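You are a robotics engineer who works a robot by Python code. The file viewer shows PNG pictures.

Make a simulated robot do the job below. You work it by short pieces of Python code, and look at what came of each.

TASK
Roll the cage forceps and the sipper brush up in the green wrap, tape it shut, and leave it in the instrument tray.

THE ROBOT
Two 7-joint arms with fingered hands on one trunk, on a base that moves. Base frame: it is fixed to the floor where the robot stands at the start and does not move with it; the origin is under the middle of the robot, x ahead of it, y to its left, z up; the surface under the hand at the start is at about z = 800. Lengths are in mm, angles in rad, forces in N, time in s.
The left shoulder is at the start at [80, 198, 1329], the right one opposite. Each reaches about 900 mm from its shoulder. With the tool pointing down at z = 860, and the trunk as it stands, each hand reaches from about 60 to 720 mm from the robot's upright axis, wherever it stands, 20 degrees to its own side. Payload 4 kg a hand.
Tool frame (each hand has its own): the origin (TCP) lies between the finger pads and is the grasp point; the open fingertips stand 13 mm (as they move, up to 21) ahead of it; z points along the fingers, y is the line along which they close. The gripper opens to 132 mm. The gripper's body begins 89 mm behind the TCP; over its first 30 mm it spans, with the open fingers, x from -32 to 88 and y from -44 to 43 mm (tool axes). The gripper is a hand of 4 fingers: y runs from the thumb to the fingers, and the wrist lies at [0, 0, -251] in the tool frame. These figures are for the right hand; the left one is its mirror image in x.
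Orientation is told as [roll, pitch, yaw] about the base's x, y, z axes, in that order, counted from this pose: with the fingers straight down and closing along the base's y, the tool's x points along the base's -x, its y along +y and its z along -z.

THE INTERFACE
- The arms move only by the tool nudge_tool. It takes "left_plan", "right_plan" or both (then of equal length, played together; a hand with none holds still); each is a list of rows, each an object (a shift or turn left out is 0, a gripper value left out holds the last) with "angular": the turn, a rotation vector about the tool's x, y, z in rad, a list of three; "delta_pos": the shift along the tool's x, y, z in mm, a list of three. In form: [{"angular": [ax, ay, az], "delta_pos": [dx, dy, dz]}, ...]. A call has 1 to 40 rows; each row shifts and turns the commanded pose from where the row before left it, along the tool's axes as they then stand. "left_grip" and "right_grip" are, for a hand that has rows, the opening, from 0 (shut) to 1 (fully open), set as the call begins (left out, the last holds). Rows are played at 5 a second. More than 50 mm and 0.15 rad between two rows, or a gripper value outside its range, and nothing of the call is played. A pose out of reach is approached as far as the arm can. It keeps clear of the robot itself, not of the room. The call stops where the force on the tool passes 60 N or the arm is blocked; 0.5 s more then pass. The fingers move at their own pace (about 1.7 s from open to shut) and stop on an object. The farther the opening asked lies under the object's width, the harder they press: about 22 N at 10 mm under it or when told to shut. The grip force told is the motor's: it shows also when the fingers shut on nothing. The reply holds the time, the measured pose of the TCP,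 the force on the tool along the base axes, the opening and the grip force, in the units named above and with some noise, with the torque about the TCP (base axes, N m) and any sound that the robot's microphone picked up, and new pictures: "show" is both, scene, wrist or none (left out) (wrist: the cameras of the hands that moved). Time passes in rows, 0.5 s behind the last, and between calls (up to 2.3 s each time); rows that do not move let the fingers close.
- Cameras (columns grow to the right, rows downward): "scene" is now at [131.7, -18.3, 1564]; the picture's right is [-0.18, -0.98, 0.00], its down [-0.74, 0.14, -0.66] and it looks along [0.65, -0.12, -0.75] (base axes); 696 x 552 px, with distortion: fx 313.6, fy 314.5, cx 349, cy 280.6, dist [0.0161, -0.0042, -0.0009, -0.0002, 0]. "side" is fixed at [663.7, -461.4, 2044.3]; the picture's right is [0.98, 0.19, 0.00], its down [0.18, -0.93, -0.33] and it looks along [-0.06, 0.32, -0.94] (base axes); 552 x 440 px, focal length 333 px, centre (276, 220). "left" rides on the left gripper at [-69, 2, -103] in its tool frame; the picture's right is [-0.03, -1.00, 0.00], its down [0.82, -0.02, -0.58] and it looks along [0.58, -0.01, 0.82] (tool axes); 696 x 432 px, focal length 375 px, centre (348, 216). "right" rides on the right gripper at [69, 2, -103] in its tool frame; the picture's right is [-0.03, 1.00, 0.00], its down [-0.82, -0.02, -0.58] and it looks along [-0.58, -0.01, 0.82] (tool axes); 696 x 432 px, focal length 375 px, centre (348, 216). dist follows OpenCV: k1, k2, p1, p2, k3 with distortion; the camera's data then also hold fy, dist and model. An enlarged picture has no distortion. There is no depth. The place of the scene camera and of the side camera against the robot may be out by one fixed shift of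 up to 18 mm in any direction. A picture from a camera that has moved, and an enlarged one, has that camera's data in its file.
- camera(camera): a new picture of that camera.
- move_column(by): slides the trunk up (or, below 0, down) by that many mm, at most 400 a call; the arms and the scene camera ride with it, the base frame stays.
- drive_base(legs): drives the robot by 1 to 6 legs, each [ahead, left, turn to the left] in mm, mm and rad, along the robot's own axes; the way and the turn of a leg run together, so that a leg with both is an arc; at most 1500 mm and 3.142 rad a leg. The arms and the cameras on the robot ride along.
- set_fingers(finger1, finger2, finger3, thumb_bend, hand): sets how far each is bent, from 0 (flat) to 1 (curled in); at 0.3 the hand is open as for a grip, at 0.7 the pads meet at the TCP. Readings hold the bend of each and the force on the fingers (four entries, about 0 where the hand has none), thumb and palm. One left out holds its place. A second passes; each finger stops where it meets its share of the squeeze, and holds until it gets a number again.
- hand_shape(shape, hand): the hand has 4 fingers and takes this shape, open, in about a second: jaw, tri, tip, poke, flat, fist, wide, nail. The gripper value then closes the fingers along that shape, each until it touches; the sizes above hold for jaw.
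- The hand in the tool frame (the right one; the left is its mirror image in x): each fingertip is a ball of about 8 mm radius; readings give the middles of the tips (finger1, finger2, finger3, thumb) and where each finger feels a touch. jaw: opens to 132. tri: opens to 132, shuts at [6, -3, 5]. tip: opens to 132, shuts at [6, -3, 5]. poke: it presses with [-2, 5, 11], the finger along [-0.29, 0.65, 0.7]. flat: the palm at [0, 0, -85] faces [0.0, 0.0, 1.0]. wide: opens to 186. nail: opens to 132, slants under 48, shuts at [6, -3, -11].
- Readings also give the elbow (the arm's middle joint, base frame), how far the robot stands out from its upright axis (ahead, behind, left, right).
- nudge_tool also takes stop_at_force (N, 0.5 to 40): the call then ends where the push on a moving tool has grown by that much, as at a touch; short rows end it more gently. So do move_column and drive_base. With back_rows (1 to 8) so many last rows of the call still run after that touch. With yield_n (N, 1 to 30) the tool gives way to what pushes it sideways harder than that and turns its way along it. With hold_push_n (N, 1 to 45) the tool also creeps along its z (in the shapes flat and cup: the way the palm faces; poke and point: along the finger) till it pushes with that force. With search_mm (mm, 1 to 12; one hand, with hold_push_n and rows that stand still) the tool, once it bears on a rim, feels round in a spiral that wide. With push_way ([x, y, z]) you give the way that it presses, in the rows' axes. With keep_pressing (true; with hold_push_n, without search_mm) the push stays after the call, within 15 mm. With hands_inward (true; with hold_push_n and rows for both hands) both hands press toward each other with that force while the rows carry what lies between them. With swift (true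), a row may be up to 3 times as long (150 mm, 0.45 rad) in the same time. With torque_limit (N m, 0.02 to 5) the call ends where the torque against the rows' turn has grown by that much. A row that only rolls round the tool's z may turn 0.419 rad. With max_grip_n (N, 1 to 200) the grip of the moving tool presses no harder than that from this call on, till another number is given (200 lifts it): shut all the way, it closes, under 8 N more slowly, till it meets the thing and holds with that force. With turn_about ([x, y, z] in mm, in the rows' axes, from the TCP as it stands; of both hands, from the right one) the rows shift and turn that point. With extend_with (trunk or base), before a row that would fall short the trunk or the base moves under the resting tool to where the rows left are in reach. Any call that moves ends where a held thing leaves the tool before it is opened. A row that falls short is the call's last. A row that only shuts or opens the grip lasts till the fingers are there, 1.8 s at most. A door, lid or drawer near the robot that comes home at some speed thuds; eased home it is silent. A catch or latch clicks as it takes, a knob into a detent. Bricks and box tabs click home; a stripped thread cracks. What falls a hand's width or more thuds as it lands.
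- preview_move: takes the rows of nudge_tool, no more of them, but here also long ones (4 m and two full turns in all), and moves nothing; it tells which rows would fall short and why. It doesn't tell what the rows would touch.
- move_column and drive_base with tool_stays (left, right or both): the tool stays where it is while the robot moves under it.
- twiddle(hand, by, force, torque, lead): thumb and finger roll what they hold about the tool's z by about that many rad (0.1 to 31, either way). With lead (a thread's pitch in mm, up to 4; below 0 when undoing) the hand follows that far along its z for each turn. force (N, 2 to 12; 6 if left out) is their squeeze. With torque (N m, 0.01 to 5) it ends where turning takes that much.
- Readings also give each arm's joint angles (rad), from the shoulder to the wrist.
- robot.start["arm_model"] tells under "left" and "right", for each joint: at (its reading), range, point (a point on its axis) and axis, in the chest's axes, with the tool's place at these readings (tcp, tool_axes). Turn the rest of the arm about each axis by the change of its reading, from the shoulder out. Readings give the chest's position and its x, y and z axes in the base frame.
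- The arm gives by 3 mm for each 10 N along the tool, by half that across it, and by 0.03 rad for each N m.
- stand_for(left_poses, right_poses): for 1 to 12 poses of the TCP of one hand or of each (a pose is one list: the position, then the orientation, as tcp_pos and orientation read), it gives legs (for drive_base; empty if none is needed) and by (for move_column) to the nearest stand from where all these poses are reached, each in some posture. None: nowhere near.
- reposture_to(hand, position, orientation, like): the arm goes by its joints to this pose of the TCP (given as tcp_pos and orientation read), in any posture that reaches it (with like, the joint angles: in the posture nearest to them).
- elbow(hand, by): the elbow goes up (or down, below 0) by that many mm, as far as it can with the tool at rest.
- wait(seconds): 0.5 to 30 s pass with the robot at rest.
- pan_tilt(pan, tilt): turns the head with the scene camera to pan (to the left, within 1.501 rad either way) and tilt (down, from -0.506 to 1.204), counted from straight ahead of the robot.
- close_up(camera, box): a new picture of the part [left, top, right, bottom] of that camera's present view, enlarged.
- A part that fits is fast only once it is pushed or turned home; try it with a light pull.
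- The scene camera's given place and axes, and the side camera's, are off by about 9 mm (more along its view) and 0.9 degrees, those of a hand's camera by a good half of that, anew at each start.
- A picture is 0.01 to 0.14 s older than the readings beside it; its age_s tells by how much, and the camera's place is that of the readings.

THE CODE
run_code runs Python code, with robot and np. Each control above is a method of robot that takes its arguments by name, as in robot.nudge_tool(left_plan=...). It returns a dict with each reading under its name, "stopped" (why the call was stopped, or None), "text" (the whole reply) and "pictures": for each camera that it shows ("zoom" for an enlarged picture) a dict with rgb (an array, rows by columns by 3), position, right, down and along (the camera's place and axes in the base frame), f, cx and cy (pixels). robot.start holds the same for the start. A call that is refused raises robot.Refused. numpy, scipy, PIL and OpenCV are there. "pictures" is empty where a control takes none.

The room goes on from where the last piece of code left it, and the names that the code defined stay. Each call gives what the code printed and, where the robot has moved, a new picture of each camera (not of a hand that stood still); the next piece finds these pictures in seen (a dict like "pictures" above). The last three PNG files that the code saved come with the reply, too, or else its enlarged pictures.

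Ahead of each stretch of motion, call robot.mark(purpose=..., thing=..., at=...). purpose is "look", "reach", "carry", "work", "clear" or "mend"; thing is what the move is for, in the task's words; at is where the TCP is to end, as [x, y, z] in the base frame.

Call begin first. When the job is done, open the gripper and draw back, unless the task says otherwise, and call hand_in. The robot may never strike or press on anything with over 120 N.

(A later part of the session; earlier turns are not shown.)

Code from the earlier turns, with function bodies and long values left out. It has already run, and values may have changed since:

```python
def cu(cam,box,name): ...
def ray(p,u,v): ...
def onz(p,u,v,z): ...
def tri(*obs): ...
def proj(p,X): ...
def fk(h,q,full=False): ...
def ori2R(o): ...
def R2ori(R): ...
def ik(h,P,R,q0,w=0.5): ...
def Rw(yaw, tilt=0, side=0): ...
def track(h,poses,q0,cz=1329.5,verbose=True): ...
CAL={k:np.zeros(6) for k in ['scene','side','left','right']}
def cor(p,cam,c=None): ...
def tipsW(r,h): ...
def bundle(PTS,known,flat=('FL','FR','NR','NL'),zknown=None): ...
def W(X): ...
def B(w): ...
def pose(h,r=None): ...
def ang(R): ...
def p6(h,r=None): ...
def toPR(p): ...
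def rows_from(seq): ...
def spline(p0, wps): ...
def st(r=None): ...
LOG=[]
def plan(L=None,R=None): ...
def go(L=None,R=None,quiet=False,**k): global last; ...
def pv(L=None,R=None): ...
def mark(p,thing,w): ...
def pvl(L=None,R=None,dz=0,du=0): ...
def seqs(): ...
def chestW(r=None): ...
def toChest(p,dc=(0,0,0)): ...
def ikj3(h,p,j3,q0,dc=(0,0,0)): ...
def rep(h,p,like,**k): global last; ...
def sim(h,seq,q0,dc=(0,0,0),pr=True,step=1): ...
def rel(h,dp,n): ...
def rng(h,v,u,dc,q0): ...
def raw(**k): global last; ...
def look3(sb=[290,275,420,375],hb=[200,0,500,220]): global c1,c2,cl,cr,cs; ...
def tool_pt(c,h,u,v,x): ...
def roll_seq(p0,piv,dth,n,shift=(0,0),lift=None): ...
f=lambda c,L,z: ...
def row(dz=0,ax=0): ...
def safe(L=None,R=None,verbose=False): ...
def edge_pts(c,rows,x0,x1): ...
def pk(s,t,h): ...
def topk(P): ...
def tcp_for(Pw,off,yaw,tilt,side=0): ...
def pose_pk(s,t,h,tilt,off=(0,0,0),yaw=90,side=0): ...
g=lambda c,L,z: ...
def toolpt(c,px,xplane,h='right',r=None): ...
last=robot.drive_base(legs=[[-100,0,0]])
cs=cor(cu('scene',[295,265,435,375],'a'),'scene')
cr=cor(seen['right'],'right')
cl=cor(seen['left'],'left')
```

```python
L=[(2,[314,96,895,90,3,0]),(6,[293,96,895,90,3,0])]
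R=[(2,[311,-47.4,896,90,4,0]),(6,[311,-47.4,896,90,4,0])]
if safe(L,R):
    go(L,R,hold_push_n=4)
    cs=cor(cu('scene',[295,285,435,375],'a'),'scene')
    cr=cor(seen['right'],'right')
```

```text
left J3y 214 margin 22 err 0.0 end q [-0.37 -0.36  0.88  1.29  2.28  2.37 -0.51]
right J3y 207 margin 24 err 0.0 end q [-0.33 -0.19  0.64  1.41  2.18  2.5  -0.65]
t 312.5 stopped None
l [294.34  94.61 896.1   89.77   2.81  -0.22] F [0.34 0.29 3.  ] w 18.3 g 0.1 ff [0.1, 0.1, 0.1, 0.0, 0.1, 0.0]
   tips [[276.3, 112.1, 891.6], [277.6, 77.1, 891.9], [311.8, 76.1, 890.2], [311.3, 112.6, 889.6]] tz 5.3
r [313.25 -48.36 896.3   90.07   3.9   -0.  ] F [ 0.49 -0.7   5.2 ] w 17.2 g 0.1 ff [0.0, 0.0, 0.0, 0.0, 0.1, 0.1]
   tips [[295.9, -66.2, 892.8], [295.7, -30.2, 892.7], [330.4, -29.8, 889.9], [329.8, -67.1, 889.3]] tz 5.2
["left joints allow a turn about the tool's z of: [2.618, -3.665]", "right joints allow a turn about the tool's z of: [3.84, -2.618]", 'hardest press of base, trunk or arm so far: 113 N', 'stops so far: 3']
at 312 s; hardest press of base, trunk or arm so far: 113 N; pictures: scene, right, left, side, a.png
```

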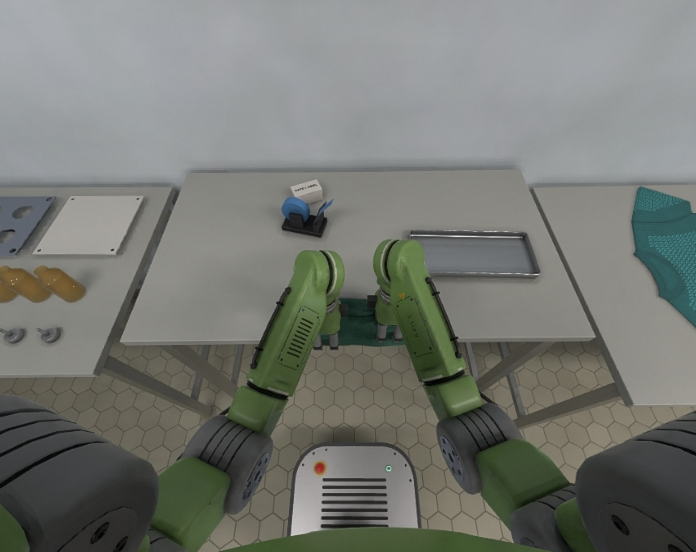

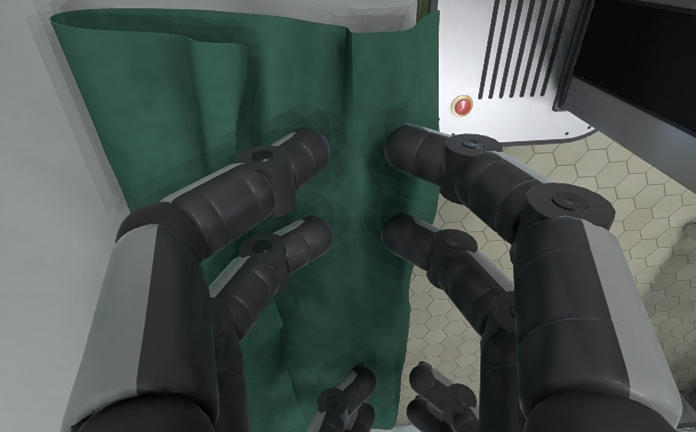

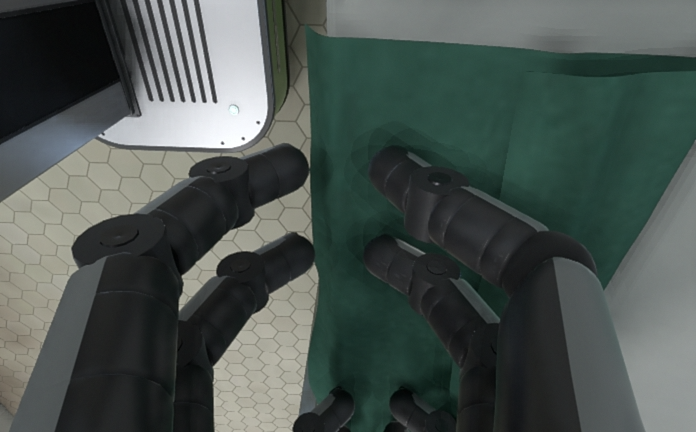

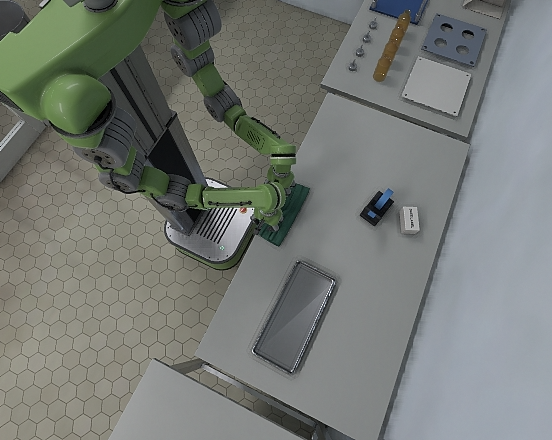

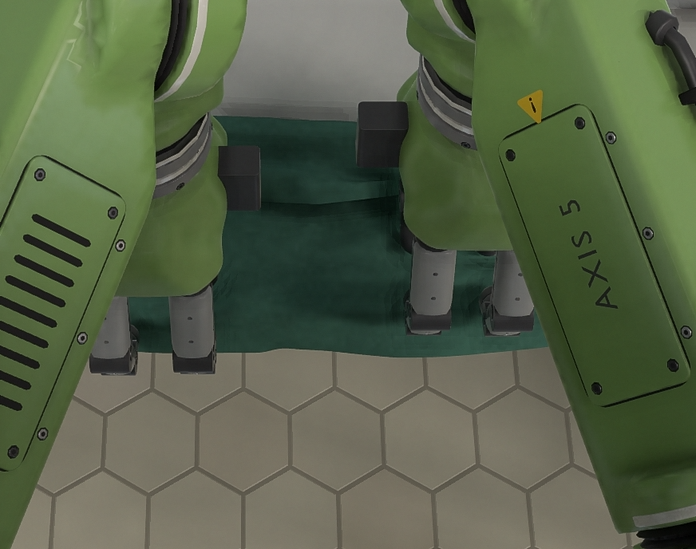

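```python
cr=cor(seen['right'],'right');cl=cor(seen['left'],'left')
for z in (878,866):
    print(z,'L',f(cl,[(308,27),(310,100),(312,200),(318,280),(310,370)],z),'R',f(cr,[(438,11),(439,110),(435,210),(409,290),(402,380)],z),'S',f(cs,[(145,352),(230,353),(285,348),(400,357),(470,353),(545,346)],z))
c1=cor(cu('left',[270,0,390,80],'b'),'left');c2=cor(cu('right',[340,0,460,80],'c'),'right')
cd=cor(cu('side',[240,215,280,250],'a'),'side')
```

```text
878 L [[285.0, 155.0], [285.0, 134.0], [284.0, 96.0], [285.0, 54.0], [279.0, -17.0]] R [[286.0, -104.0], [282.0, -73.0], [279.0, -30.0], [287.0, 18.0], [285.0, 99.0]] S [[277.0, 105.0], [276.0, 63.0], [279.0, 36.0], [274.0, -20.0], [276.0, -54.0], [280.0, -91.0]]
866 L [[284.0, 153.0], [283.0, 130.0], [282.0, 88.0], [284.0, 41.0], [277.0, -37.0]] R [[283.0, -102.0], [279.0, -69.0], [275.0, -21.0], [283.0, 31.0], [282.0, 120.0]] S [[281.0, 106.0], [281.0, 64.0], [284.0, 36.0], [279.0, -21.0], [281.0, -56.0], [285.0, -93.0]]
at 312 s; hardest press of base, trunk or arm so far: 113 N; pictures: b.png, c.png, a.png
```

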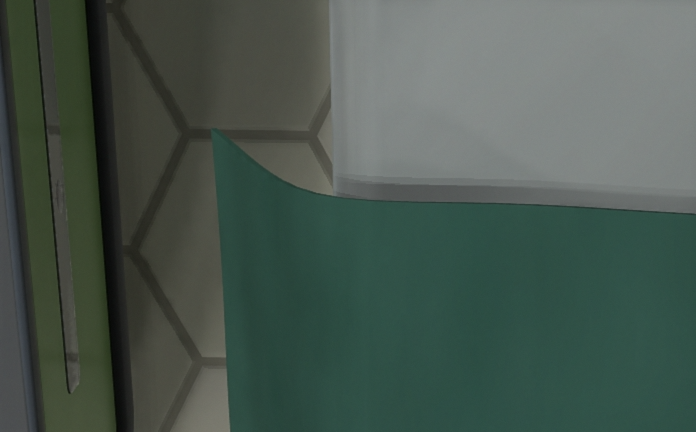

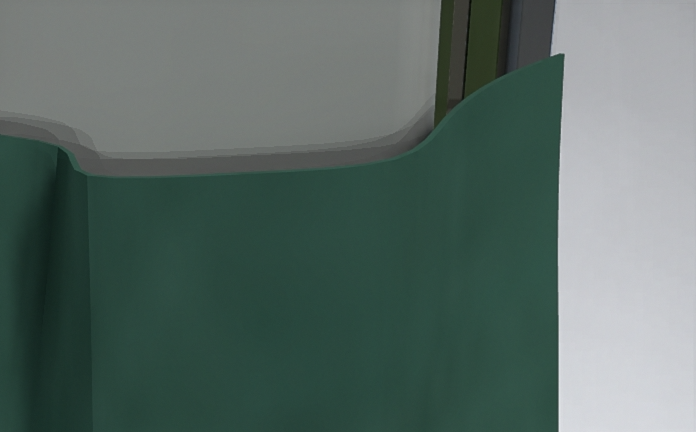

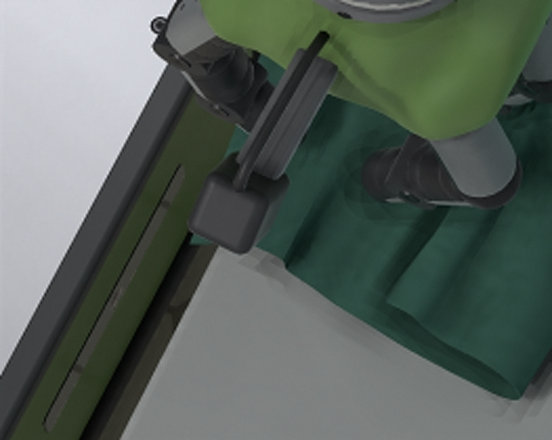

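```python
PO=np.array([0.,0.]);PA=0.0
def nb(u,v,z,tilt,half=29.8): return pose_pk(u,v,z-881,tilt,(0,half,5))
def path(v): return [(3,nb(272,v,906,-12)),(4,nb(254,v,884,-36)),(4,nb(257,v,850,-53)),(4,nb(283.5,v,845,-55))]
L=path(106);R=path(-56)
print(L[-1][1],safe(L,R))
for h,w in (('left',L),('right',R)):
    o=sim(h,spline(p6(h),w),last[h+'_joint angles'],pr=False,step=4)
    for x in o[::2]+[o[-1]]: print(h,x[0],np.round(x[2][2]),np.round(x[2][3]),np.round(x[2][4]),np.round(x[2][5]))
print([ (j['range']) for j in robot.start['arm_model']['left']['joints']] if 'joints' in robot.start['arm_model']['left'] else robot.start['arm_model']['left'].keys())
```

```text
left J3y 220 margin 28 err 0.0 end q [-0.8  -0.68  0.33  1.79  2.    1.02  0.91]
right J3y 207 margin 24 err 0.0 end q [-0.77 -0.59  0.12  1.92  2.03  1.    0.88]
[296.5  106.   872.28  90.   -55.     0.  ] True
left [-0.38 -0.37  0.88  1.3   2.28  2.37 -0.51] [  20.  220. -157.] [ 126.  178. -285.] [ 223.  140. -296.] [ 410.   66. -246.]
left [-0.39 -0.48  0.86  1.5   2.3   2.23 -0.41] [   5.  227. -149.] [  95.  190. -291.] [ 191.  151. -294.] [ 373.   75. -229.]
left [-0.46 -0.59  0.77  1.7   2.37  1.96 -0.21] [  -7.  239. -140.] [  52.  210. -298.] [ 146.  164. -302.] [ 323.   77. -238.]
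left [-0.59 -0.72  0.62  1.88  2.37  1.6   0.12] [ -15.  260. -127.] [   2.  248. -297.] [  88.  190. -311.] [ 256.   77. -267.]
left [-0.73 -0.76  0.49  1.92  2.26  1.33  0.46] [ -10.  276. -121.] [ -17.  283. -293.] [  57.  216. -321.] [ 211.   77. -305.]
left [-0.87 -0.75  0.37  1.87  2.04  1.16  0.83] [   2.  285. -123.] [ -16.  306. -293.] [  46.  234. -336.] [ 180.   77. -353.]
left [-0.9  -0.73  0.33  1.83  1.96  1.12  0.94] [   7.  285. -125.] [ -12.  310. -294.] [  45.  238. -343.] [ 173.   77. -370.]
left [-0.84 -0.7   0.32  1.8   1.97  1.06  0.94] [   5.  278. -129.] [ -13.  299. -298.] [  48.  230. -347.] [ 185.   77. -376.]
left [-0.8  -0.68  0.33  1.79  2.    1.02  0.91] [   3.  274. -131.] [ -13.  291. -301.] [  51.  225. -349.] [ 194.   77. -377.]
right [-0.32 -0.19  0.64  1.41  2.18  2.5  -0.65] [  46. -207. -164.] [ 146. -174. -300.] [ 245. -141. -306.] [ 433.  -78. -246.]
right [-0.36 -0.33  0.62  1.67  2.23  2.34 -0.52] [  25. -216. -158.] [ 102. -188. -309.] [ 199. -151. -306.] [ 379.  -84. -229.]
right [-0.43 -0.46  0.52  1.89  2.33  2.03 -0.28] [   8. -229. -150.] [  49. -210. -316.] [ 144. -166. -314.] [ 319.  -85. -238.]
right [-0.56 -0.59  0.38  2.04  2.37  1.65  0.06] [  -3. -247. -139.] [  -3. -247. -311.] [  85. -192. -320.] [ 254.  -85. -267.]
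right [-0.7  -0.65  0.27  2.06  2.28  1.34  0.41] [  -2. -263. -133.] [ -25. -282. -302.] [  52. -217. -327.] [ 211.  -85. -305.]
right [-0.83 -0.65  0.16  2.    2.07  1.14  0.79] [   7. -273. -133.] [ -25. -308. -298.] [  40. -238. -340.] [ 180.  -85. -353.]
right [-0.86 -0.64  0.13  1.96  1.98  1.1   0.91] [  11. -273. -134.] [ -21. -312. -299.] [  39. -241. -346.] [ 173.  -85. -370.]
right [-0.81 -0.61  0.12  1.93  2.    1.04  0.9 ] [  10. -267. -137.] [ -22. -300. -303.] [  42. -234. -350.] [ 184.  -85. -376.]
right [-0.77 -0.59  0.12  1.92  2.03  1.    0.88] [   9. -262. -139.] [ -22. -292. -305.] [  45. -228. -353.] [ 194.  -85. -377.]
dict_keys(['at', 'range', 'point', 'axis', 'slides', 'tcp', 'tool_axes'])
at 312 s; hardest press of base, trunk or arm so far: 113 N; pictures: scene, side
```

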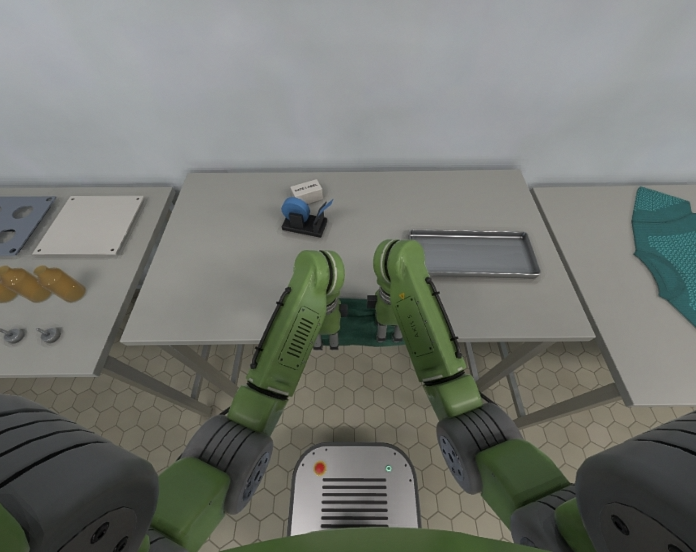

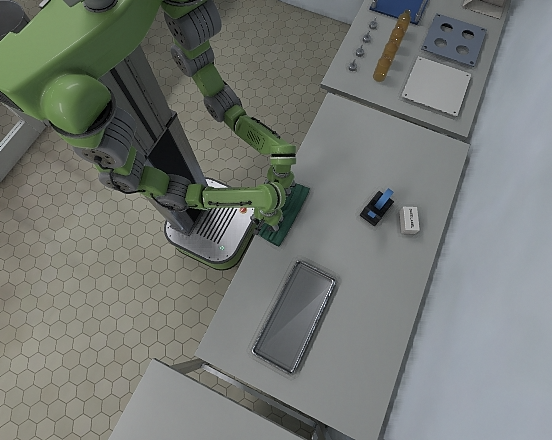

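```python
st()
from PIL import Image
c=robot.camera(camera='scene'); Image.fromarray(c['pictures']['scene']['rgb']).save('a_scene.png')
c=robot.camera(camera='left'); Image.fromarray(c['pictures']['left']['rgb']).save('a_left.png')
c=robot.camera(camera='right'); Image.fromarray(c['pictures']['right']['rgb']).save('a_right.png')
```

```text
t 312.5 stopped None
l [294.34  94.61 896.1   89.77   2.81  -0.22] F [0.34 0.29 3.  ] w 18.3 g 0.1 ff [0.1, 0.1, 0.1, 0.0, 0.1, 0.0]
   tips [[276.3, 112.1, 891.6], [277.6, 77.1, 891.9], [311.8, 76.1, 890.2], [311.3, 112.6, 889.6]] tz 5.3
r [313.25 -48.36 896.3   90.07   3.9   -0.  ] F [ 0.49 -0.7   5.2 ] w 17.2 g 0.1 ff [0.0, 0.0, 0.0, 0.0, 0.1, 0.1]
   tips [[295.9, -66.2, 892.8], [295.7, -30.2, 892.7], [330.4, -29.8, 889.9], [329.8, -67.1, 889.3]] tz 5.2
["left joints allow a turn about the tool's z of: [2.618, -3.665]", "right joints allow a turn about the tool's z of: [3.84, -2.618]", 'hardest press of base, trunk or arm so far: 113 N', 'stops so far: 3']
at 312 s; hardest press of base, trunk or arm so far: 113 N; pictures: a_scene.png, a_left.png, a_right.png
```

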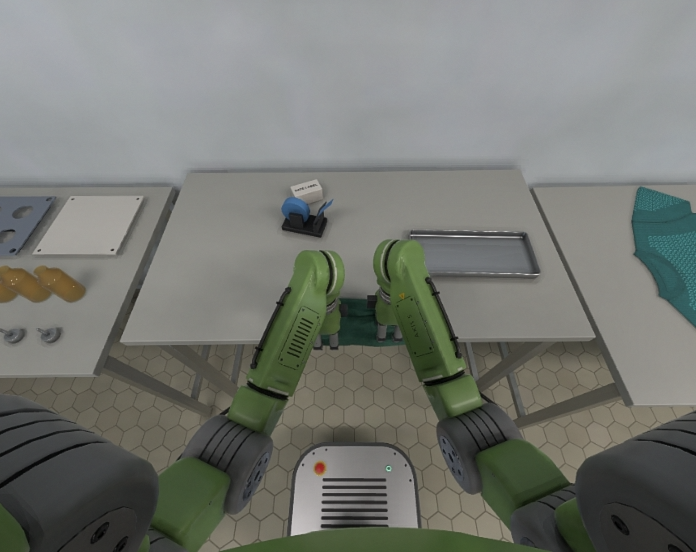

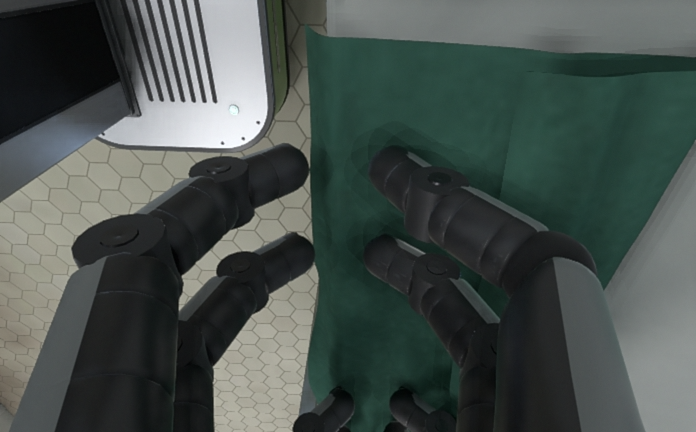

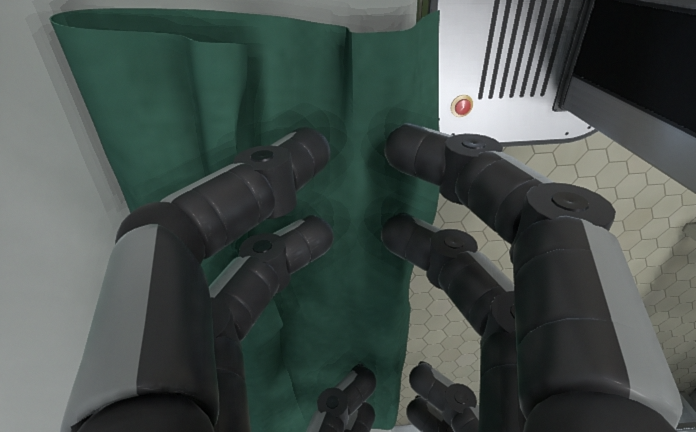

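```python
S=robot.camera(camera='scene')['pictures']['scene'];Lc=robot.camera(camera='left')['pictures']['left'];Rc=robot.camera(camera='right')['pictures']['right']
print(CAL.keys())
Sc,Lk,Rk=cor(S,'scene'),cor(Lc,'left'),cor(Rc,'right')
x,e=tri((Sc,320,468),(Rk,462,105));print(W(x),e)
x,e=tri((Sc,389,468),(Lk,234,110));print(W(x),e)
z=W(x)[2]
print(f(Lk,[(130,115),(100,10)],z),f(Rk,[(555,130),(590,10)],z))
print(chestW())
print({k:v for k,v in last.items() if 'stand' in k or 'out' in k or 'elbow' in k})
Image.fromarray(robot.camera(camera='side')['pictures']['side']['rgb']).resize((1104,880)).save('a_side.png')
```

```text
dict_keys(['scene', 'side', 'left', 'right'])
[ 44.89 157.03 260.45] [0.5, 0.5]
[ 46.1  -97.35 273.95] [1.9, 1.9]
[[-170.0, -117.0], [-161.0, 73.0]] [[-162.0, 218.0], [-157.0, -10.0]]
(array([-102.72,   28.73, 1393.4 ]), array([[ 1., -0.,  0.],
       [ 0.,  1., -0.],
       [-0.,  0.,  1.]]))
{'left_elbow': [322.9, 250.1, 1109.2], 'right_elbow': [253.3, -97.5, 1091.9], "left joints allow a turn about the tool's z of": [2.618, -3.665], "right joints allow a turn about the tool's z of": [3.84, -2.618], 'stands out': [495.0, 275.0, 292.0, 284.0]}
at 312 s; hardest press of base, trunk or arm so far: 113 N; pictures: a_side.png
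```

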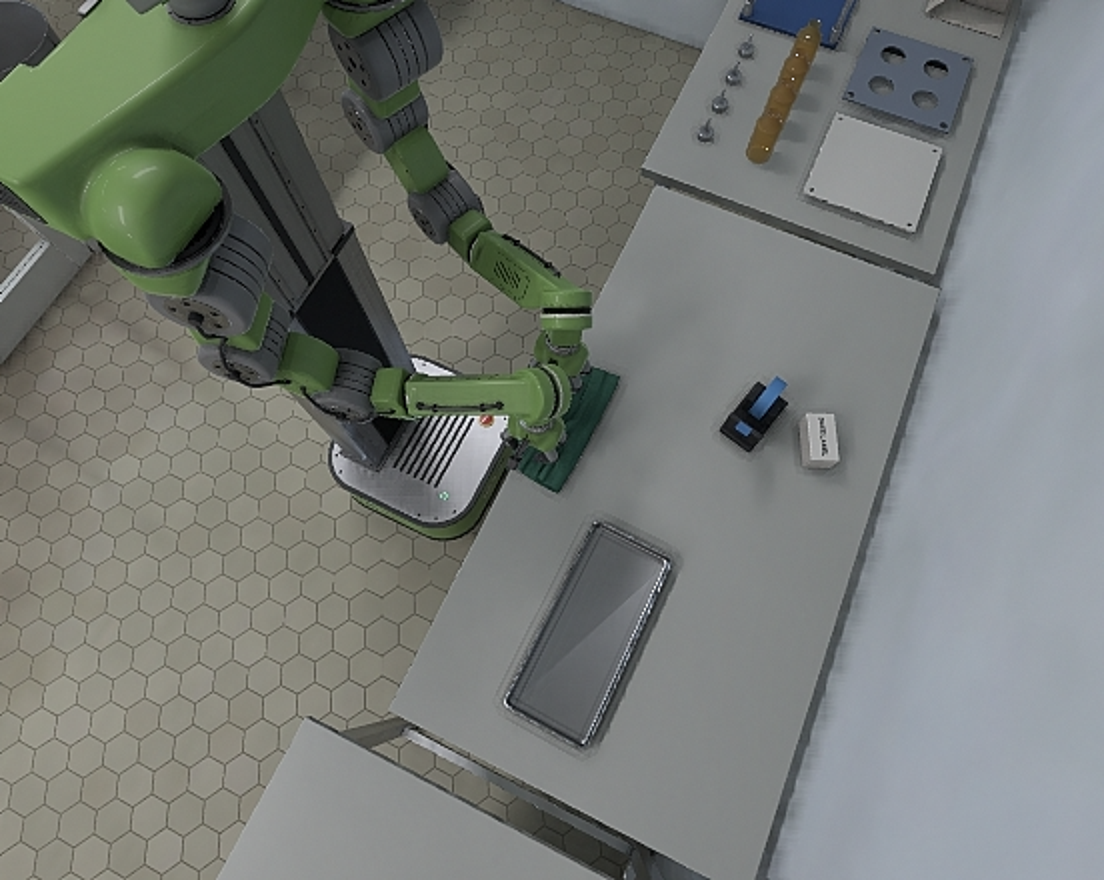

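```python
L=path(106);R=path(-56)
print(np.round([w[1] for w in L]),np.round([w[1] for w in R]))
ok=safe(L,R);print(ok)
if ok:
    mark('reach','near edge of the green wrap',L[-1][1])
    go(L[:1],R[:1],quiet=True)
    go(L[1:],R[1:],left_grip=0.33,right_grip=0.33,stop_at_force=10)
```

```text
[[300. 106. 917.  90. -12.   0.]
 [275. 106. 906.  90. -36.   0.]
 [271. 106. 877.  90. -53.   0.]
 [296. 106. 872.  90. -55.   0.]] [[300. -56. 917.  90. -12.   0.]
 [275. -56. 906.  90. -36.   0.]
 [271. -56. 877.  90. -53.   0.]
 [296. -56. 872.  90. -55.   0.]]
left J3y 220 margin 28 err 0.0 end q [-0.8  -0.68  0.33  1.79  2.    1.02  0.91]
right J3y 207 margin 24 err 0.0 end q [-0.77 -0.59  0.12  1.92  2.03  1.    0.88]
True
t 317.6 stopped None
l [297.32 107.28 870.8   89.74 -54.83   0.13] F [ 1.24 -0.4  -0.3 ] w 42.8 g 0.0 ff [0.1, 0.0, 0.0, 0.1, 0.0, 0.1]
   tips [[284.6, 125.5, 843.3], [284.3, 90.6, 842.2], [318.7, 89.0, 892.5], [318.1, 126.6, 892.1]] tz 5.3
r [297.07 -56.42 873.6   90.1  -55.06  -0.06] F [ 0.42 -0.41  0.6 ] w 42.7 g 0.1 ff [0.0, 0.0, 0.0, 0.1, 0.0, 0.0]
   tips [[283.9, -75.0, 847.0], [284.9, -38.6, 846.2], [317.9, -38.3, 894.7], [317.6, -75.2, 893.8]] tz 5.1
["left joints allow a turn about the tool's z of: [4.189, -2.094]", "right joints allow a turn about the tool's z of: [2.094, -4.014]", 'hardest press of base, trunk or arm so far: 113 N', 'stops so far: 3']
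at 318 s; hardest press of base, trunk or arm so far: 113 N; pictures: scene, right, left, side
```

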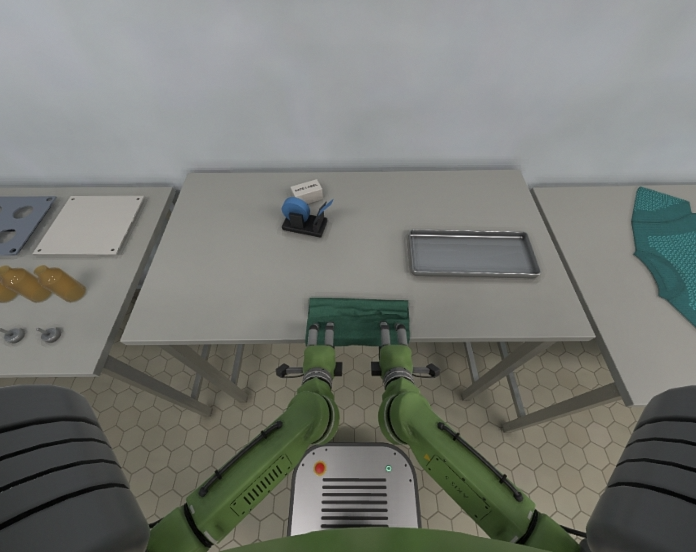

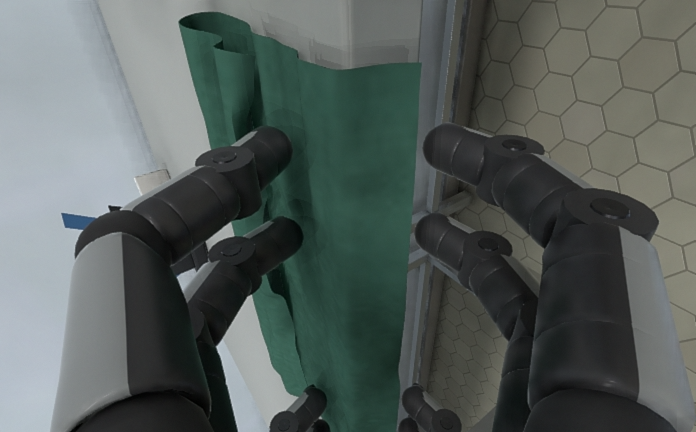

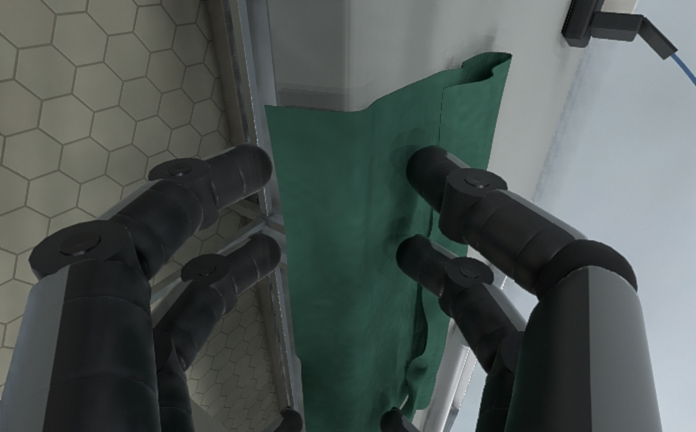

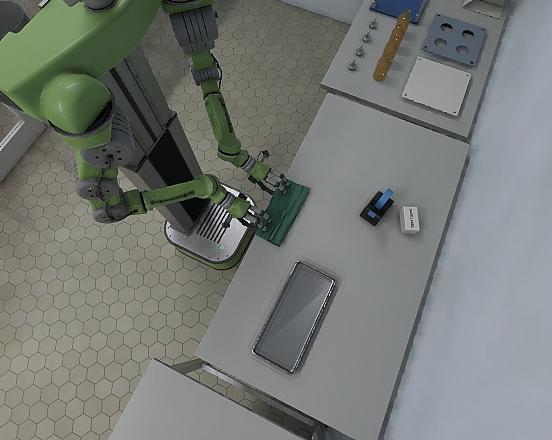

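```python
L2,R2=cor(seen['left'],'left'),cor(seen['right'],'right')
x,e=tri((Lk,307,27),(L2,264,105));print('left corner',W(x),e)
x,e=tri((Rk,439,10),(R2,420,63));print('right corner',W(x),e)
# edge as plane intersection: for given v, intersect the 2 edge curves
def edge_pts(pA,cA,pB,cB,vs):
    out=[]
    for v in vs:
        rays=[]
        for p,c in ((pA,cA),(pB,cB)):
            o=W(np.array(p['position']))
            P=[]
            for a in c:
                oo,dd=ray(p,*a);e1=W(oo+dd)-o;t=(v-o[1])/e1[1];P.append(o+t*e1)
            rays.append(np.array(P)[:,[0,2]])
        best=None
        A=np.vstack([np.linspace(rays[0][i],rays[0][i+1],200) for i in range(len(cA)-1)])
        Bq=np.vstack([np.linspace(rays[1][i],rays[1][i+1],200) for i in range(len(cB)-1)])
        D=np.linalg.norm(A[:,None]-Bq[None],axis=2);i,j=np.unravel_index(D.argmin(),D.shape)
        out.append((v,A[i].round(1),D[i,j].round(1)))
    return out
print(edge_pts(Lk,[(307,27),(309,100),(311,200),(316,270),(312,330),(308,390)],L2,[(264,105),(274,165),(286,260),(293,330),(302,400)],[145,125,106,88,50]))
print(edge_pts(Rk,[(439,10),(438,120),(435,205),(410,275),(408,350)],R2,[(420,63),(416,150),(410,250),(402,330),(398,400)],[-95,-75,-56,-38,0]))
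print('table edge L',f(L2,[(347,105),(345,20)],880.5),'R',f(R2,[(350,62),(352,20)],880.5))
```

```text
left corner [282.02 151.38 857.42] [0.3, 0.3]
right corner [ 281.9  -103.02  863.3 ] [0.7, 0.7]
[(145, array([282. , 857.7]), np.float64(0.1)), (125, array([281.9, 859. ]), np.float64(0.0)), (106, array([281.6, 859.9]), np.float64(0.2)), (88, array([281.2, 859.9]), np.float64(0.2)), (50, array([281.8, 859.5]), np.float64(0.0))]
[(-95, array([281. , 863.4]), np.float64(0.2)), (-75, array([279.3, 865.1]), np.float64(0.4)), (-56, array([277.6, 865.4]), np.float64(0.1)), (-38, array([276.4, 866.3]), np.float64(0.1)), (0, array([278.9, 864.2]), np.float64(0.1))]
table edge L [[287.0, 155.0], [286.0, 173.0]] R [[289.0, -105.0], [288.0, -115.0]]
at 318 s; hardest press of base, trunk or arm so far: 113 N; pictures: none, as the robot has not moved
```

```python
def rise(v,du=0,dz=0): return [(2,nb(283.8,v,852+dz,-55)),(2,nb(281.8+du,v,859+dz,-55)),(2,nb(280.5+du,v,867+dz,-54)),(3,nb(281.5,v,880,-52))]
L=rise(106);R=rise(-56,0,2)
ok=safe(L,R);print(ok)
if ok:
    mark('reach','near edge of the green wrap',L[-1][1])
    go(L,R,stop_at_force=8)
```

```text
left J3y 271 margin 121 err 0.0 end q [-0.77 -0.73  0.4   1.89  2.11  1.13  0.7 ]
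right J3y 261 margin 111 err 0.0 end q [-0.73 -0.63  0.19  2.03  2.14  1.12  0.65]
True
t 319.8 stopped None
l [293.46 105.45 905.9   90.11 -51.97  -0.14] F [-0.83  0.4  -0.3 ] w 42.9 g 0.0 ff [0.1, 0.0, 0.0, 0.1, 0.0, 0.0]
   tips [[279.4, 123.5, 878.9], [279.0, 88.6, 878.1], [315.9, 87.3, 926.6], [315.3, 124.9, 926.0]] tz 5.3
r [295.75 -55.73 906.9   89.81 -51.91   0.31] F [ 0.15 -0.58 -0.4 ] w 42.7 g 0.2 ff [0.0, 0.0, 0.0, 0.1, 0.1, 0.0]
   tips [[281.2, -74.1, 880.9], [282.1, -37.7, 880.4], [317.7, -37.7, 927.0], [317.4, -74.6, 925.8]] tz 5.1
["left joints allow a turn about the tool's z of: [3.84, -2.269]", "right joints allow a turn about the tool's z of: [2.269, -3.84]", 'hardest press of base, trunk or arm so far: 113 N', 'stops so far: 3']
at 320 s; hardest press of base, trunk or arm so far: 113 N; pictures: scene, right, left, side
```

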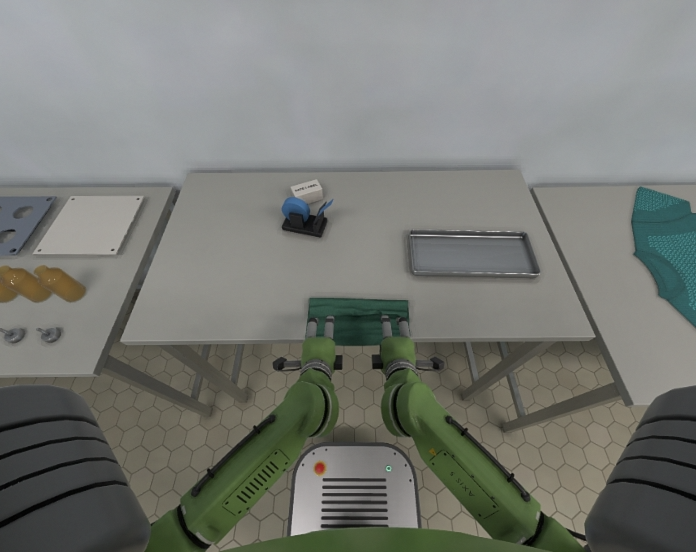

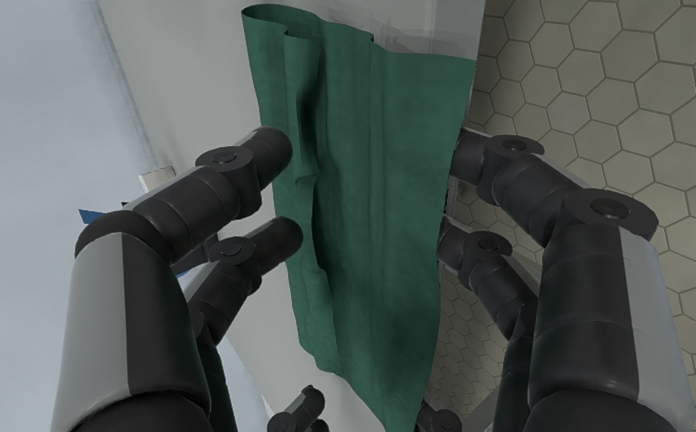

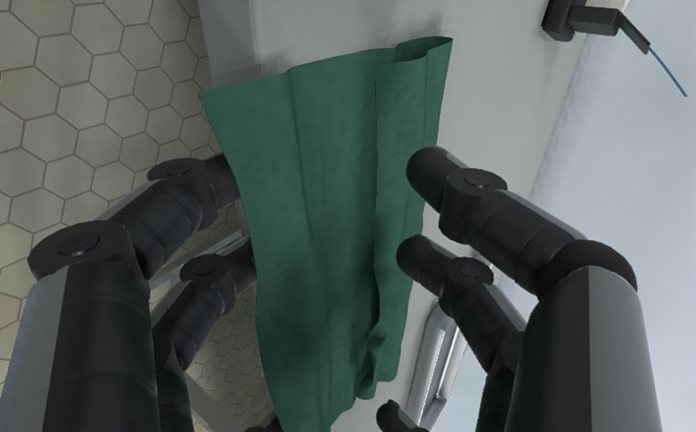

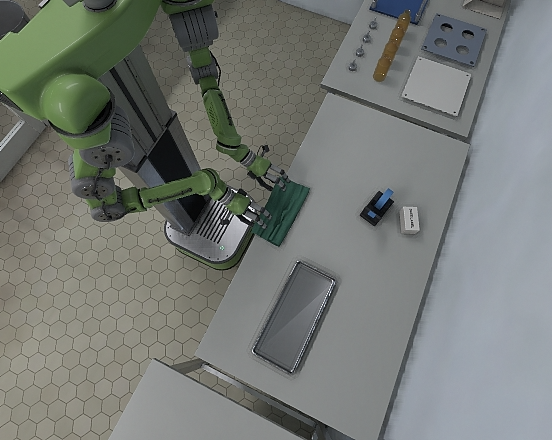

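```python
L3,R3=cor(seen['left'],'left'),cor(seen['right'],'right')
for z in (885,889,892):
    print(z,'L',f(L3,[(199,93),(226,158),(237,185),(250,235),(256,290),(260,350)],z))
    print(z,'R',f(R3,[(477,62),(462,125),(449,175),(440,225),(438,270),(436,330)],z))
print('inner flap end L',f(L3,[(376,65),(377,150),(375,230),(378,310)],886),'rear',f(L3,[(452,38),(440,140),(412,230),(400,340)],892))
print('inner flap end R',f(R3,[(322,42),(322,100),(312,200),(322,270)],888),'rear',f(R3,[(242,12),(255,120),(275,220),(298,340)],892))
# triangulate side corners
for nm,a,b in (('L flap corner',(L2,442,87),(L3,376,65)),('L rear',(L2,511,54),(L3,452,38)),('R rear',(R2,179,22),(R3,242,12)),('R flap corner',(R2,253,55),(R3,322,42))):
    x,e=tri(a,b);print(nm,W(x).round(1),e)
```

```text
885 L [[266.0, 153.0], [270.0, 134.0], [272.0, 124.0], [274.0, 103.0], [272.0, 78.0], [269.0, 44.0]]
885 R [[271.0, -104.0], [272.0, -86.0], [274.0, -69.0], [275.0, -48.0], [273.0, -28.0], [269.0, 5.0]]
889 L [[264.0, 154.0], [268.0, 136.0], [270.0, 127.0], [271.0, 107.0], [270.0, 83.0], [267.0, 51.0]]
889 R [[268.0, -105.0], [269.0, -88.0], [271.0, -72.0], [272.0, -52.0], [270.0, -33.0], [266.0, -1.0]]
892 L [[262.0, 155.0], [266.0, 138.0], [267.0, 129.0], [269.0, 110.0], [268.0, 87.0], [265.0, 56.0]]
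892 R [[266.0, -106.0], [267.0, -90.0], [269.0, -74.0], [270.0, -55.0], [268.0, -36.0], [264.0, -6.0]]
inner flap end L [[342.0, 146.0], [348.0, 107.0], [352.0, 59.0], [365.0, -18.0]] rear [[396.0, 149.0], [404.0, 95.0], [386.0, 41.0], [396.0, -81.0]]
inner flap end R [[337.0, -100.0], [340.0, -77.0], [357.0, -18.0], [354.0, 32.0]] rear [[395.0, -105.0], [403.0, -50.0], [401.0, 19.0], [400.0, 149.0]]
L flap corner [355.6 141.8 877.3] [0.2, 0.2]
L rear [403.2 147.4 889. ] [0.0, 0.0]
R rear [ 380.5 -106.5  898.2] [0.3, 0.3]
R flap corner [339.4 -99.1 886.1] [0.1, 0.1]
at 320 s; hardest press of base, trunk or arm so far: 113 N; pictures: none, as the robot has not moved
```

```python
pl=nb(281,106,887,-52,half=8);pr=nb(281.5,-56,887,-52,half=8)
print(pl,pr)
mark('reach','near edge of the green wrap',pl)
go([(4,pl),(3,pl)],[(4,pr),(3,pr)],left_grip=0,right_grip=0,max_grip_n=14)
for h in ('left','right'):
    t=W(tipsW(last,h));print(h,np.linalg.norm(t[0]-t[3]).round(1),np.linalg.norm(t[1]-t[2]).round(1))
```

```text
[281.99 106.   896.38  90.   -52.     0.  ] [282.49 -56.   896.38  90.   -52.     0.  ]
t 321.8 stopped None
l [283.23 103.08 896.5   90.14 -52.08  -0.38] F [0.53 0.76 1.  ] w 0.0 g 0.1 ff [0.0, 0.0, 0.0, 0.1, 0.0, 0.0]
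   tips [[284.0, 121.5, 885.8], [284.9, 84.5, 887.6], [294.7, 84.6, 899.5], [293.9, 122.2, 898.1]] tz 7.2
r [281.56 -56.03 896.7   90.22 -52.08  -0.09] F [ 0.61 -0.36 -1.2 ] w 0.0 g 0.1 ff [0.1, 0.0, 0.0, 0.0, 0.0, 0.1]
   tips [[280.1, -74.4, 884.9], [283.0, -37.9, 886.8], [293.3, -38.3, 900.2], [289.8, -75.7, 897.0]] tz 6.7
["left joints allow a turn about the tool's z of: [4.014, -2.269]", "right joints allow a turn about the tool's z of: [2.269, -3.84]", 'hardest press of base, trunk or arm so far: 113 N', 'stops so far: 3']
left 15.8 15.4
right 15.6 16.8
at 322 s; hardest press of base, trunk or arm so far: 113 N; pictures: scene, right, left, side
```

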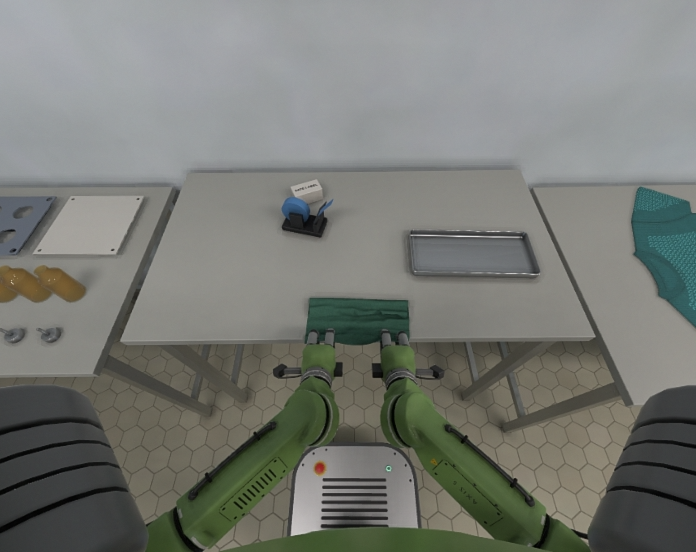

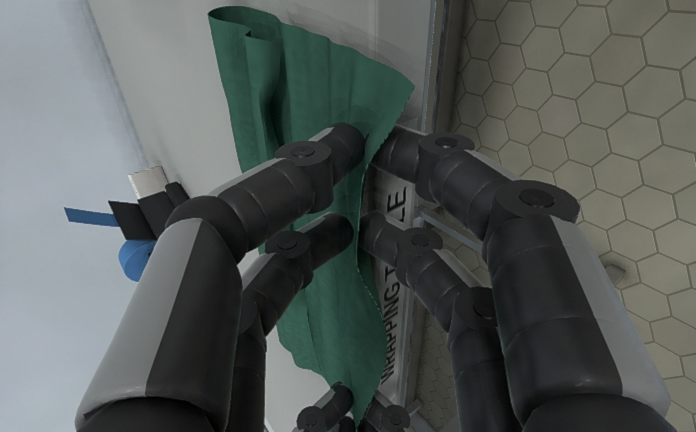

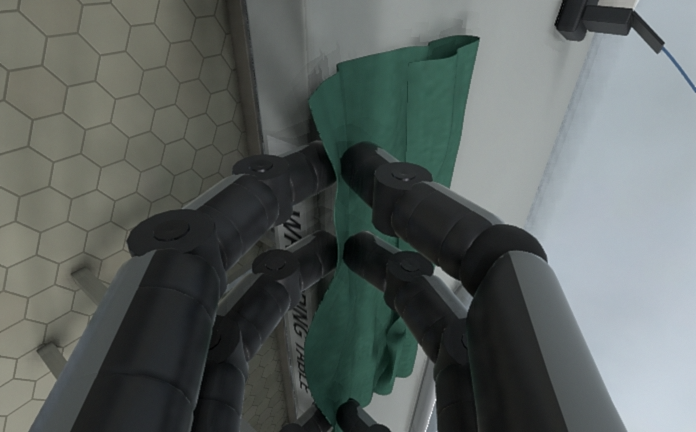

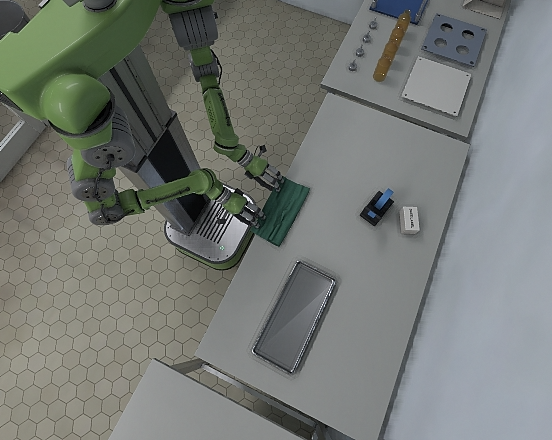

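```python
last=robot.wait(seconds=0.8);LOG.append(last);st()
for h in ('left','right'):
    t=W(tipsW(last,h));print(h,np.linalg.norm(t[0]-t[3]).round(1),np.linalg.norm(t[1]-t[2]).round(1))
cu('left',[240,60,470,300],'zl');cu('right',[250,50,480,290],'zr')
```

```text
t 325.2 stopped None
l [283.23 103.08 896.5   90.14 -52.08  -0.38] F [ 0.76 -0.94  0.3 ] w 0.0 g 13.8 ff [0.0, 0.0, 0.0, 0.1, 0.0, 0.0]
   tips [[285.0, 121.1, 888.5], [285.3, 84.7, 888.4], [294.7, 84.6, 899.5], [293.9, 122.2, 898.1]] tz 6.9
r [281.47 -56.06 896.7   90.22 -52.08  -0.09] F [-0.36 -0.2   1.3 ] w 0.0 g 14.1 ff [0.0, 0.1, 0.0, 0.0, 0.0, 0.0]
   tips [[280.9, -73.8, 884.2], [282.9, -37.9, 886.8], [292.4, -37.6, 899.3], [288.1, -75.8, 894.4]] tz 7.0
['hardest press of base, trunk or arm so far: 113 N', 'stops so far: 3']
left 13.2 14.6
right 12.7 15.7
at 326 s; hardest press of base, trunk or arm so far: 113 N; pictures: scene, side, zl.png, zr.png
```

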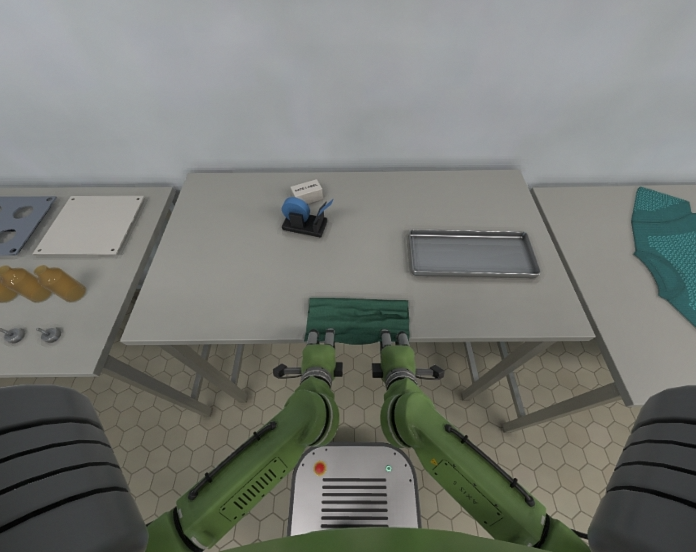

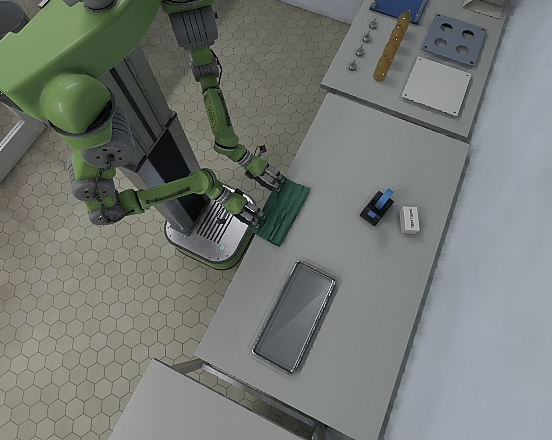

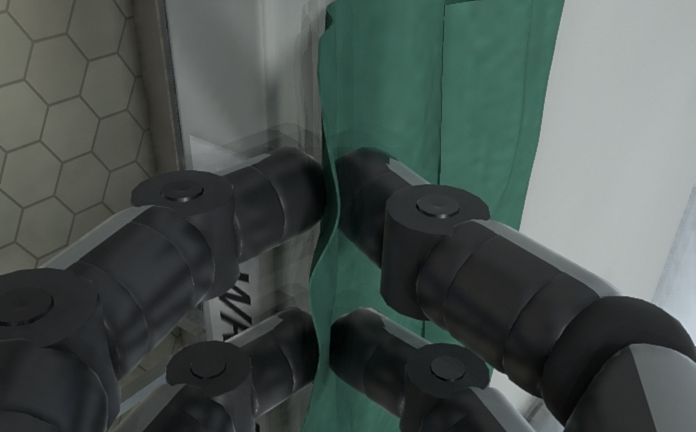

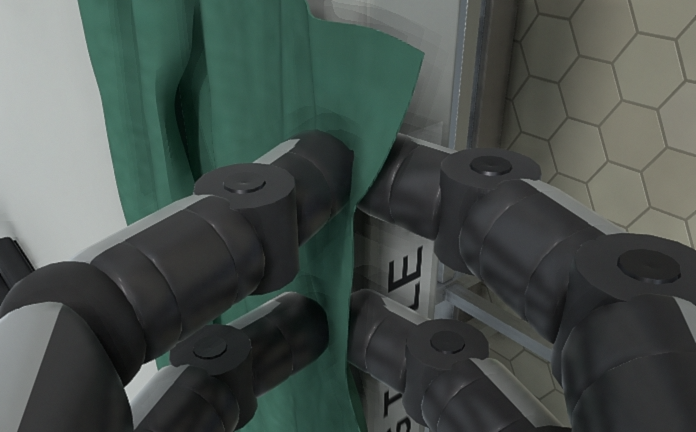

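```python
def cp(u,v,z,tilt): return pose_pk(u,v,z-881,tilt,(0,0,7))
def fold(v,du=0): return [(3,cp(297+du,v,914,-43)),(4,cp(324+du,v,940,-26)),(4,cp(360+du,v,948,-9)),(4,cp(395+du,v,940,7)),(5,cp(418+du,v,919,18))]
L=fold(104);R=fold(-56)
ok=safe(L,R);print(ok)
print(safe(L+[(3,cp(445,104,902,25))],R+[(3,cp(445,-56,902,25))]))
if ok:
    mark('work','green wrap, folded over the instruments',L[-1][1])
    go(L,R,stop_at_force=10)
    for h in ('left','right'):
        t=W(tipsW(last,h));print(h,np.linalg.norm(t[0]-t[3]).round(1),np.linalg.norm(t[1]-t[2]).round(1))
```

```text
left J3y 182 margin 18 err 0.0 end q [-0.23  0.43  0.61  0.56  2.26  2.47 -0.72]
right J3y 182 margin 24 err 0.0 end q [-0.21  0.45  0.49  0.71  2.17  2.57 -0.82]
True
left J3y 166 margin 16 err 1.9 end q [-0.21  1.14 -0.19  0.33  2.51  2.11 -0.52]
right J3y 169 margin 19 err 0.5 end q [-0.19  1.11 -0.16  0.35  2.48  2.15 -0.56]
False
t 332.2 stopped stopped in row 3 (right hand): the force on the tool changed by as much as was asked; the commanded pose now lies on the row's line, as far along as the tool got
l [285.66 104.44 906.2   89.95 -49.05   0.21] F [-0.11  0.8   0.  ] w 0.0 g 13.5 ff [0.0, 0.0, 0.0, 0.1, 0.0, 0.0]
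   tips [[286.9, 122.6, 898.3], [287.4, 86.2, 897.8], [297.4, 86.0, 908.5], [296.3, 123.7, 907.4]] tz 6.9
r [285.16 -56.33 905.2   89.78 -48.47  -0.25] F [ 0.29  0.49 -0.4 ] w 0.0 g 13.7 ff [0.1, 0.0, 0.1, 0.1, 0.0, 0.0]
   tips [[283.7, -74.0, 892.6], [286.1, -38.1, 895.3], [296.4, -38.0, 907.2], [291.5, -76.1, 902.4]] tz 7.0
["left joints allow a turn about the tool's z of: [3.84, -2.269]", "right joints allow a turn about the tool's z of: [2.443, -3.665]", 'hardest press of base, trunk or arm so far: 113 N', 'stops so far: 3', "stopped in row 3 (right hand): the force on the tool changed by as much as was asked; the commanded pose now lies on the row's line, as far along as the tool got"]
left 13.2 14.6
right 12.7 15.7
at 332 s; hardest press of base, trunk or arm so far: 113 N; pictures: scene, right, left, side
```

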